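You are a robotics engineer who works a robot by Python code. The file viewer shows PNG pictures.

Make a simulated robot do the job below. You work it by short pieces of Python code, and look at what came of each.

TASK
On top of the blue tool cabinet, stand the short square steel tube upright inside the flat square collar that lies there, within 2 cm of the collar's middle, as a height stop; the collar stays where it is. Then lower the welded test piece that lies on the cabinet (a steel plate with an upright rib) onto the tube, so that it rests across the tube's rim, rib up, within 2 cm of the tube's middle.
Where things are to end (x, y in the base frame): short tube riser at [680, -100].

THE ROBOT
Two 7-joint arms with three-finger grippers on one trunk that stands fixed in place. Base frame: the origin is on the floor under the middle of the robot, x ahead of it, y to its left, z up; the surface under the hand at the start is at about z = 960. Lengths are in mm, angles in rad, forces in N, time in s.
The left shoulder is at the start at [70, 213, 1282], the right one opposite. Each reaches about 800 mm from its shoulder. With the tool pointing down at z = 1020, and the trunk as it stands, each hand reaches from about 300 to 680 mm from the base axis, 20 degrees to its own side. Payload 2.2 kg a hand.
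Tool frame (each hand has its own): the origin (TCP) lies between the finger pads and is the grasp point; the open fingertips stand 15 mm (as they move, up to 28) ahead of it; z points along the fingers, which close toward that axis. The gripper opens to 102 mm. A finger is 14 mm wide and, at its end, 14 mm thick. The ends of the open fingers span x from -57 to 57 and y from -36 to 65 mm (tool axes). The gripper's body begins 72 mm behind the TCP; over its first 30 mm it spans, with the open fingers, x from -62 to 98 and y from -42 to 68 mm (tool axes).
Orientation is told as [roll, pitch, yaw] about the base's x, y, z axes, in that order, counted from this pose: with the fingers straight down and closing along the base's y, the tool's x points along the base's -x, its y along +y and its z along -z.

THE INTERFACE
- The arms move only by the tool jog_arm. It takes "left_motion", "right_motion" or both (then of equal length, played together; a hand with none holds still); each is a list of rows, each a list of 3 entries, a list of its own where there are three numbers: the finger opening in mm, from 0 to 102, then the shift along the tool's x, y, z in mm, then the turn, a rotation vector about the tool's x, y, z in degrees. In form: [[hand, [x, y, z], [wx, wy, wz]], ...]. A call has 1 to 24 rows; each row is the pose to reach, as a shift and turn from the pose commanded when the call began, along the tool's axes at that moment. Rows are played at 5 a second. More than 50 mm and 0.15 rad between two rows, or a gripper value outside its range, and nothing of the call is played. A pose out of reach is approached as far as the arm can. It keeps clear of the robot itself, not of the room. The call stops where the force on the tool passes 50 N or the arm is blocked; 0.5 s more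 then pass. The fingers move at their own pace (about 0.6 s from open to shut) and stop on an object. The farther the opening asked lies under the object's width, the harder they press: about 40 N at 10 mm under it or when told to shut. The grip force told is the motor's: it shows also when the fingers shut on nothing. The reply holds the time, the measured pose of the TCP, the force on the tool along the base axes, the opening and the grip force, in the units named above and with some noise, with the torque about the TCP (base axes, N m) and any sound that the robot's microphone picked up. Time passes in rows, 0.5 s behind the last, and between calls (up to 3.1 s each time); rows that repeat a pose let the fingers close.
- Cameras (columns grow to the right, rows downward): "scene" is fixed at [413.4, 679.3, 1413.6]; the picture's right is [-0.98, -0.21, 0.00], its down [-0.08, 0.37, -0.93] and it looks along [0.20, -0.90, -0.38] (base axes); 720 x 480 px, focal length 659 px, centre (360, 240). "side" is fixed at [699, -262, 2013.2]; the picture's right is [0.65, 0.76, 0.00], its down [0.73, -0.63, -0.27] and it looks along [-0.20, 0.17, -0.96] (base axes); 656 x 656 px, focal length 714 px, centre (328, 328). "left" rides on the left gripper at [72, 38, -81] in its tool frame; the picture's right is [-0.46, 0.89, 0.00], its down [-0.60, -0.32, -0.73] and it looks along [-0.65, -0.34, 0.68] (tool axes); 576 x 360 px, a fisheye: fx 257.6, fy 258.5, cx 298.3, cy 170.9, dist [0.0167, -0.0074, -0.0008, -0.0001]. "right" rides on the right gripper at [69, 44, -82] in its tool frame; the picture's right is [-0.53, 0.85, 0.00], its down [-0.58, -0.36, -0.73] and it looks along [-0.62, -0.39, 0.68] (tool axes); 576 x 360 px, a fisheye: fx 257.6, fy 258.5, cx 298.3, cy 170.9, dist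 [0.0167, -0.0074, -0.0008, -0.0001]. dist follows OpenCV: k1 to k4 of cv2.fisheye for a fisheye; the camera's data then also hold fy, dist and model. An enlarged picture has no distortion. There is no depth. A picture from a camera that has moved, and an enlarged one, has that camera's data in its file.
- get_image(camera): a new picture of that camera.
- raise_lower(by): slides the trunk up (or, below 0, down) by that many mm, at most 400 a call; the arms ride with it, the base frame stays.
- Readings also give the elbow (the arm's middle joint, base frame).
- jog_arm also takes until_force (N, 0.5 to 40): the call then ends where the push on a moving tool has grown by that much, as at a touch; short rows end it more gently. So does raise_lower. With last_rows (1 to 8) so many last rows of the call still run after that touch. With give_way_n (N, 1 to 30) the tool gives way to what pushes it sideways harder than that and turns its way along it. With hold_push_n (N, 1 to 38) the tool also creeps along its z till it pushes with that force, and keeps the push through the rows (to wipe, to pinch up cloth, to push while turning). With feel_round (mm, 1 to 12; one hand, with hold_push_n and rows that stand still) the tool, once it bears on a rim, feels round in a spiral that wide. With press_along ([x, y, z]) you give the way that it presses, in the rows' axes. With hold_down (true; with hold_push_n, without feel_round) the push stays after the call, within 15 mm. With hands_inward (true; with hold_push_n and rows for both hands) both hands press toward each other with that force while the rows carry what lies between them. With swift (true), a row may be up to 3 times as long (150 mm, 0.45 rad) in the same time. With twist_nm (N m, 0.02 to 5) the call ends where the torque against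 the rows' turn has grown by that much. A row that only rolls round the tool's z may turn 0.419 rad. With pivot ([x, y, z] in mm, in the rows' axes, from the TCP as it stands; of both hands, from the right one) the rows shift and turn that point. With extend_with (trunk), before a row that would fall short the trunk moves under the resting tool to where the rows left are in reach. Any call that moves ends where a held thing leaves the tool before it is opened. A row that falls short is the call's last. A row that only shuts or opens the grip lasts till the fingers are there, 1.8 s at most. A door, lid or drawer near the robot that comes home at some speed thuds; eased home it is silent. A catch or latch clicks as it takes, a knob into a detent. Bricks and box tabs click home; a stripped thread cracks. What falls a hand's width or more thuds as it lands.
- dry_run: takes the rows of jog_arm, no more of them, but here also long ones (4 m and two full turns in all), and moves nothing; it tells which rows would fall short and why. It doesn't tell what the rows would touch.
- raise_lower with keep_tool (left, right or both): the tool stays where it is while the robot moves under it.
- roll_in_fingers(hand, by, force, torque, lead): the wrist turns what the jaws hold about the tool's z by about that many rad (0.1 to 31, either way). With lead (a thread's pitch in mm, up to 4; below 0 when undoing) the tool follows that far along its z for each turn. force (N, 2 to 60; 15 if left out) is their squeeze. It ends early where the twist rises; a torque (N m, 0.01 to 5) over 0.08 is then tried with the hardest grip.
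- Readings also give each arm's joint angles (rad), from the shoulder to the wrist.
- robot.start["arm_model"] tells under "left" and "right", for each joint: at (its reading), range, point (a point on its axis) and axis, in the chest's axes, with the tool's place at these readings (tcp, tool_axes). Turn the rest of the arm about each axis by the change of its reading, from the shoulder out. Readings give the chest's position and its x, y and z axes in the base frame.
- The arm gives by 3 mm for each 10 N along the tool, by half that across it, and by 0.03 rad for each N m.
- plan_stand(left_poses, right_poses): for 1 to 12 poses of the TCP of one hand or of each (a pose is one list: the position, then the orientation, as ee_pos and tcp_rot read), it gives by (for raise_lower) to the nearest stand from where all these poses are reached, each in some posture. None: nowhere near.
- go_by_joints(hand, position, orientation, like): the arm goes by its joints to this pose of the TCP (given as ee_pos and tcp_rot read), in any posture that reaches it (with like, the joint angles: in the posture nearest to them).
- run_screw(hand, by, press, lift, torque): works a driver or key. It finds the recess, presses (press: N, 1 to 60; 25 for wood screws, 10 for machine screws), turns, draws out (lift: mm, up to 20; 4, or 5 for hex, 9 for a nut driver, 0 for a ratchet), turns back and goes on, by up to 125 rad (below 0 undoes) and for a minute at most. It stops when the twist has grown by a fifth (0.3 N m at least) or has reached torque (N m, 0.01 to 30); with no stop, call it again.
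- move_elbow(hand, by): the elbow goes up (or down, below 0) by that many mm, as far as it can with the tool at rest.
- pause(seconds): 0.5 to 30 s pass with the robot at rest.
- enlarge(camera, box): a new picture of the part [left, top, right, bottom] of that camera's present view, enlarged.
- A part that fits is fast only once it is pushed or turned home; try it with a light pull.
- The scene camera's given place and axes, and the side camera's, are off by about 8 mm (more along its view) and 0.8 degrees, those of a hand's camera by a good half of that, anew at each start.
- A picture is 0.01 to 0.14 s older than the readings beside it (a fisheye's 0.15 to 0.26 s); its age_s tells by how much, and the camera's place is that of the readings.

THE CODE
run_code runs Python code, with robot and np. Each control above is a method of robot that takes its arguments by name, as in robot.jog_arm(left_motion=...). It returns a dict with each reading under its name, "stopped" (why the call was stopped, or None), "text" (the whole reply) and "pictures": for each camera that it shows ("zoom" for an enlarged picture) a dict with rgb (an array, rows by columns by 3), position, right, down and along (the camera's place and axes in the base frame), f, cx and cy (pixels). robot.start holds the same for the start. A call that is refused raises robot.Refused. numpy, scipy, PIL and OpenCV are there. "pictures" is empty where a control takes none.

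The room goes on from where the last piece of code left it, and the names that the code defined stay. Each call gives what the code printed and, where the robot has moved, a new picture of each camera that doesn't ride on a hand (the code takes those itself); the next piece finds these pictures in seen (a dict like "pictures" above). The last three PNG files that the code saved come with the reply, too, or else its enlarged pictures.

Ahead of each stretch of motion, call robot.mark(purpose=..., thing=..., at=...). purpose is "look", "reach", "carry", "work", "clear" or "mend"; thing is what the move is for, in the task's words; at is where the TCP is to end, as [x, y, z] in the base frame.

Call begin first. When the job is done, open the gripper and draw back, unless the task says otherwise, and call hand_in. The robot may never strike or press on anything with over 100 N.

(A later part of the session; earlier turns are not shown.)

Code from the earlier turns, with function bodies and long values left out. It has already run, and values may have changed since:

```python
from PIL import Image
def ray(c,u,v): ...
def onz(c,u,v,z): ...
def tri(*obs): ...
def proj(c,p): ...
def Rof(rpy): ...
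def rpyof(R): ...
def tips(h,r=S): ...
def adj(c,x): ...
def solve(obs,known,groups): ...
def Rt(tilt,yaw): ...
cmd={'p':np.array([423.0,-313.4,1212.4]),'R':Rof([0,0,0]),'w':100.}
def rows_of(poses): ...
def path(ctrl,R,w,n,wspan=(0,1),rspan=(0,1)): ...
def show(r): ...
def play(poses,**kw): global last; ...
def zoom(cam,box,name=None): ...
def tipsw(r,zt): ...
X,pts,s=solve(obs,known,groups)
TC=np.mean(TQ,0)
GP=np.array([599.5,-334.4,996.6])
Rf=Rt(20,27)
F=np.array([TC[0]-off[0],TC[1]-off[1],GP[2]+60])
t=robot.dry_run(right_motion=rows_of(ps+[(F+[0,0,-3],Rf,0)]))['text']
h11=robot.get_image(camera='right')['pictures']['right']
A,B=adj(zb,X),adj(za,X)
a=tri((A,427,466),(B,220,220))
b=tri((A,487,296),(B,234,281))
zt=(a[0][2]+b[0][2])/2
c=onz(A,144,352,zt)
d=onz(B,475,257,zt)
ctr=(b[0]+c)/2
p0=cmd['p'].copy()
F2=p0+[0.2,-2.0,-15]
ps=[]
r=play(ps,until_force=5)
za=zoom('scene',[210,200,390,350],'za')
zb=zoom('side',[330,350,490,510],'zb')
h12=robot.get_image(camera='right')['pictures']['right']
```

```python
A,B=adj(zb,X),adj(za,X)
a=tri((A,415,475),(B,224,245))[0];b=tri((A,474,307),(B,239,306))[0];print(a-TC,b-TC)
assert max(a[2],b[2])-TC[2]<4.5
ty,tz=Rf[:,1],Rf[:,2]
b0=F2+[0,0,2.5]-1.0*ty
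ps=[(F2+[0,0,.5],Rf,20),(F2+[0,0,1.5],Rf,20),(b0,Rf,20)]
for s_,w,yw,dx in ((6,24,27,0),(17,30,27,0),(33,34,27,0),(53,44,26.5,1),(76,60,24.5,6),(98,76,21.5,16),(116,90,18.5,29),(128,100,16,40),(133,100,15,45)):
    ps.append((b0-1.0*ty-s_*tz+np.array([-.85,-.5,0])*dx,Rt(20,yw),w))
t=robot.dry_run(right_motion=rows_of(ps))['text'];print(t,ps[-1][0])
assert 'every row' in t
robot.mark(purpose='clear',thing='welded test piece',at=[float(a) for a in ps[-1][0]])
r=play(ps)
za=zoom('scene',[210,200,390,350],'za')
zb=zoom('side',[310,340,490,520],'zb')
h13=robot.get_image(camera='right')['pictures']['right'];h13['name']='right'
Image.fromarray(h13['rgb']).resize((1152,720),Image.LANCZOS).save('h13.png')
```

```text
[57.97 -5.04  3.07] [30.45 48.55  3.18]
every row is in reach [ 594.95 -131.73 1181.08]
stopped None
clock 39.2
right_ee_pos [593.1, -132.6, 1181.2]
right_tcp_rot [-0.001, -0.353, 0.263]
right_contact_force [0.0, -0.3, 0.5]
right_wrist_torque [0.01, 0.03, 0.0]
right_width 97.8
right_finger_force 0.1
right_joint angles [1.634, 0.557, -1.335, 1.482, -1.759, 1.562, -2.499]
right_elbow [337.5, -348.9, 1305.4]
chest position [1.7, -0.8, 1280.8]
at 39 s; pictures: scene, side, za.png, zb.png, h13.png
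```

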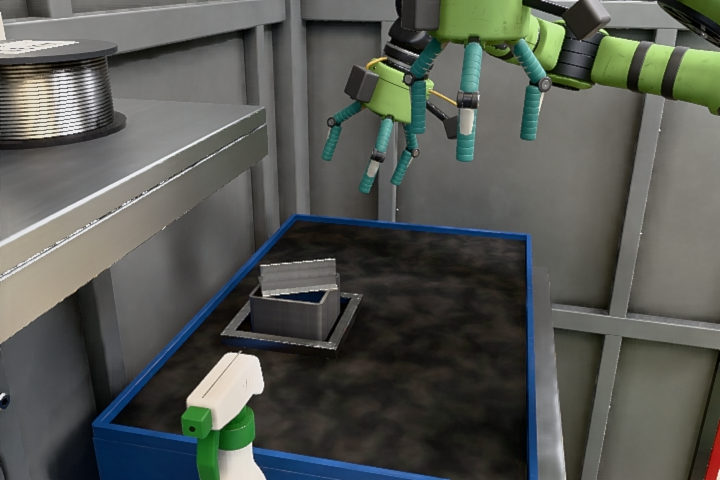

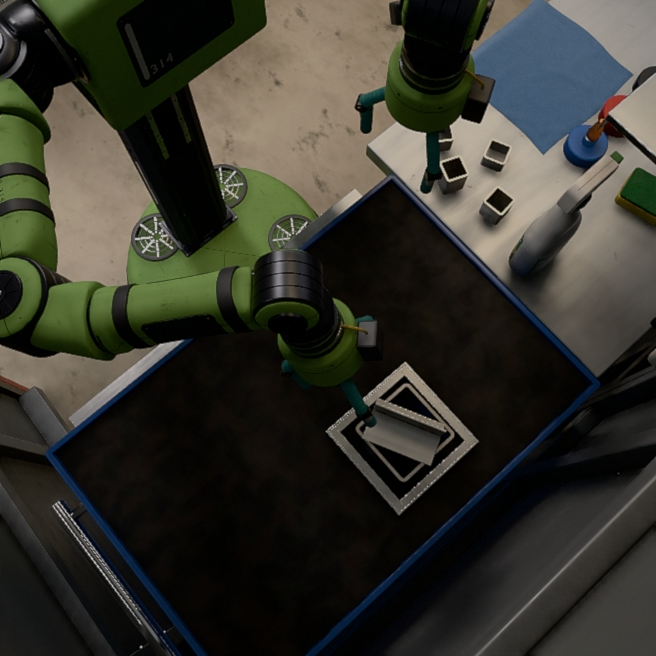

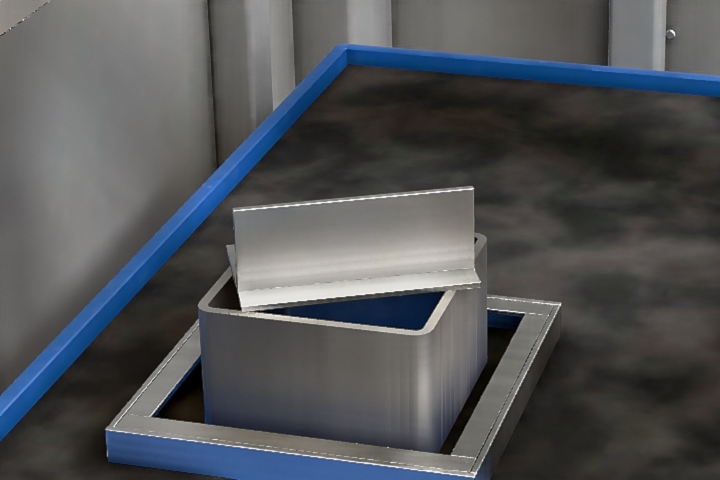

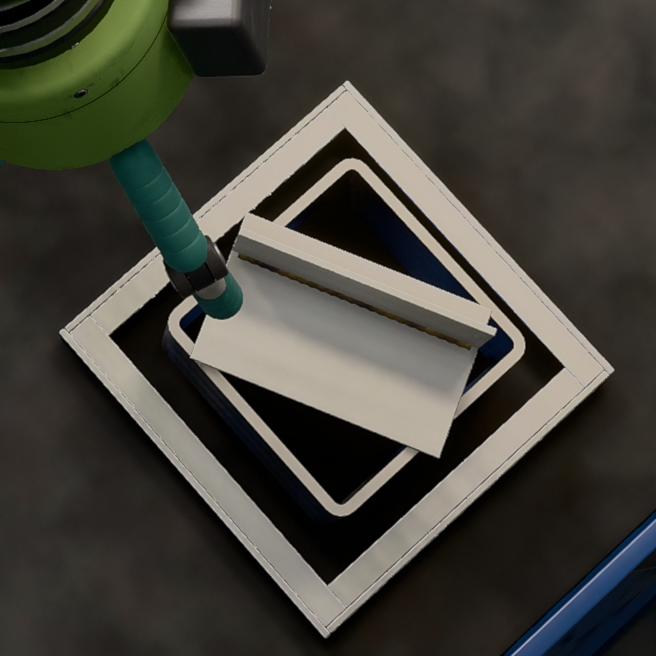

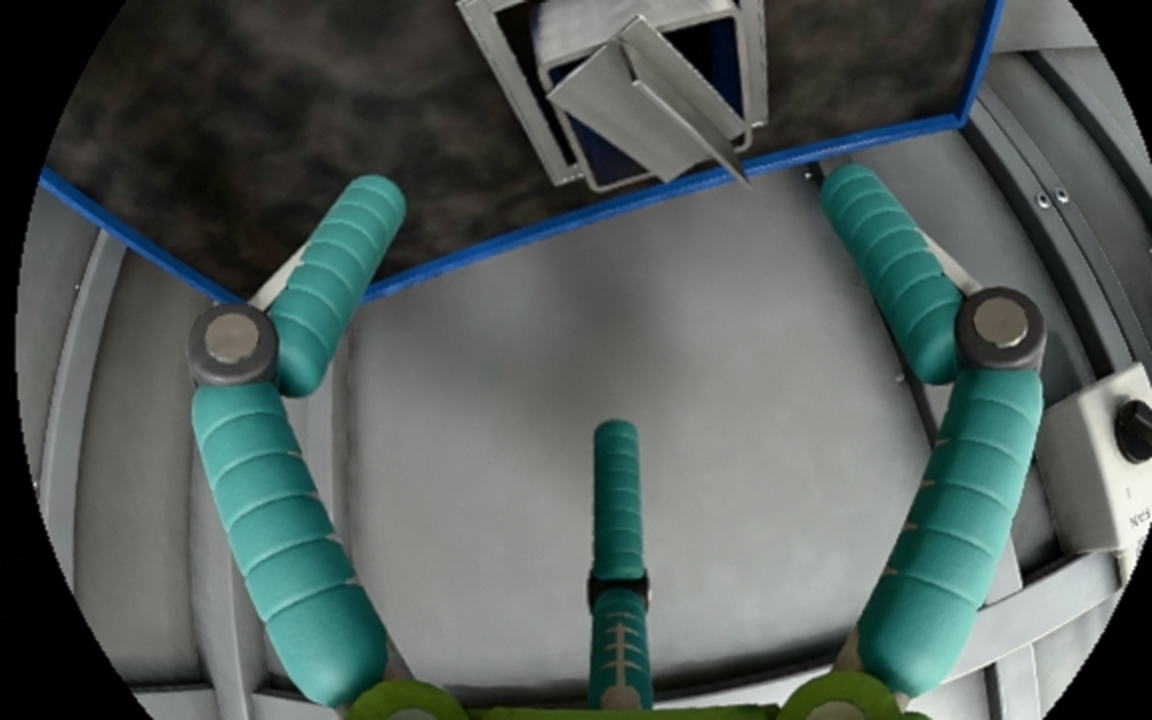

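```python
A,B=adj(zb,X),adj(za,X)
cc=np.mean([onz(A,*a,975.1) for a in [(347,81),(614,370),(327,637),(59,332)]],0)
tc=np.mean([onz(A,*a,1019.3) for a in [(353,152),(531,346),(338,522),(162,323)]],0)
q=[tri((A,*a),(B,*b))[0] for a,b in [((247,213),(480,283)),((492,309),(241,307)),((440,458),(226,246))]]
q.append(onz(A,190,357,1022.3))
print('collar',cc,'start',np.mean([pts['c%d'%i] for i in range(4)],0));print('tube',tc,tc-cc);print('plate corners',[p-tc for p in q],np.mean(q,0)-tc)
```

```text
collar [683.88 -95.63 975.1 ] start [683.92 -95.46 975.14]
tube [ 682.05  -95.64 1019.3 ] [-1.83 -0.02 44.2 ]
plate corners [array([-58.98,   2.45,   1.99]), array([29.79, 48.13,  2.59]), array([57.28, -5.31,  2.55]), array([-32.42, -51.05,   3.  ])] [-1.08 -1.44  2.53]
at 39 s; pictures: none, as the robot has not moved
```

Request:
hand_in()

```text
Handed in.
```

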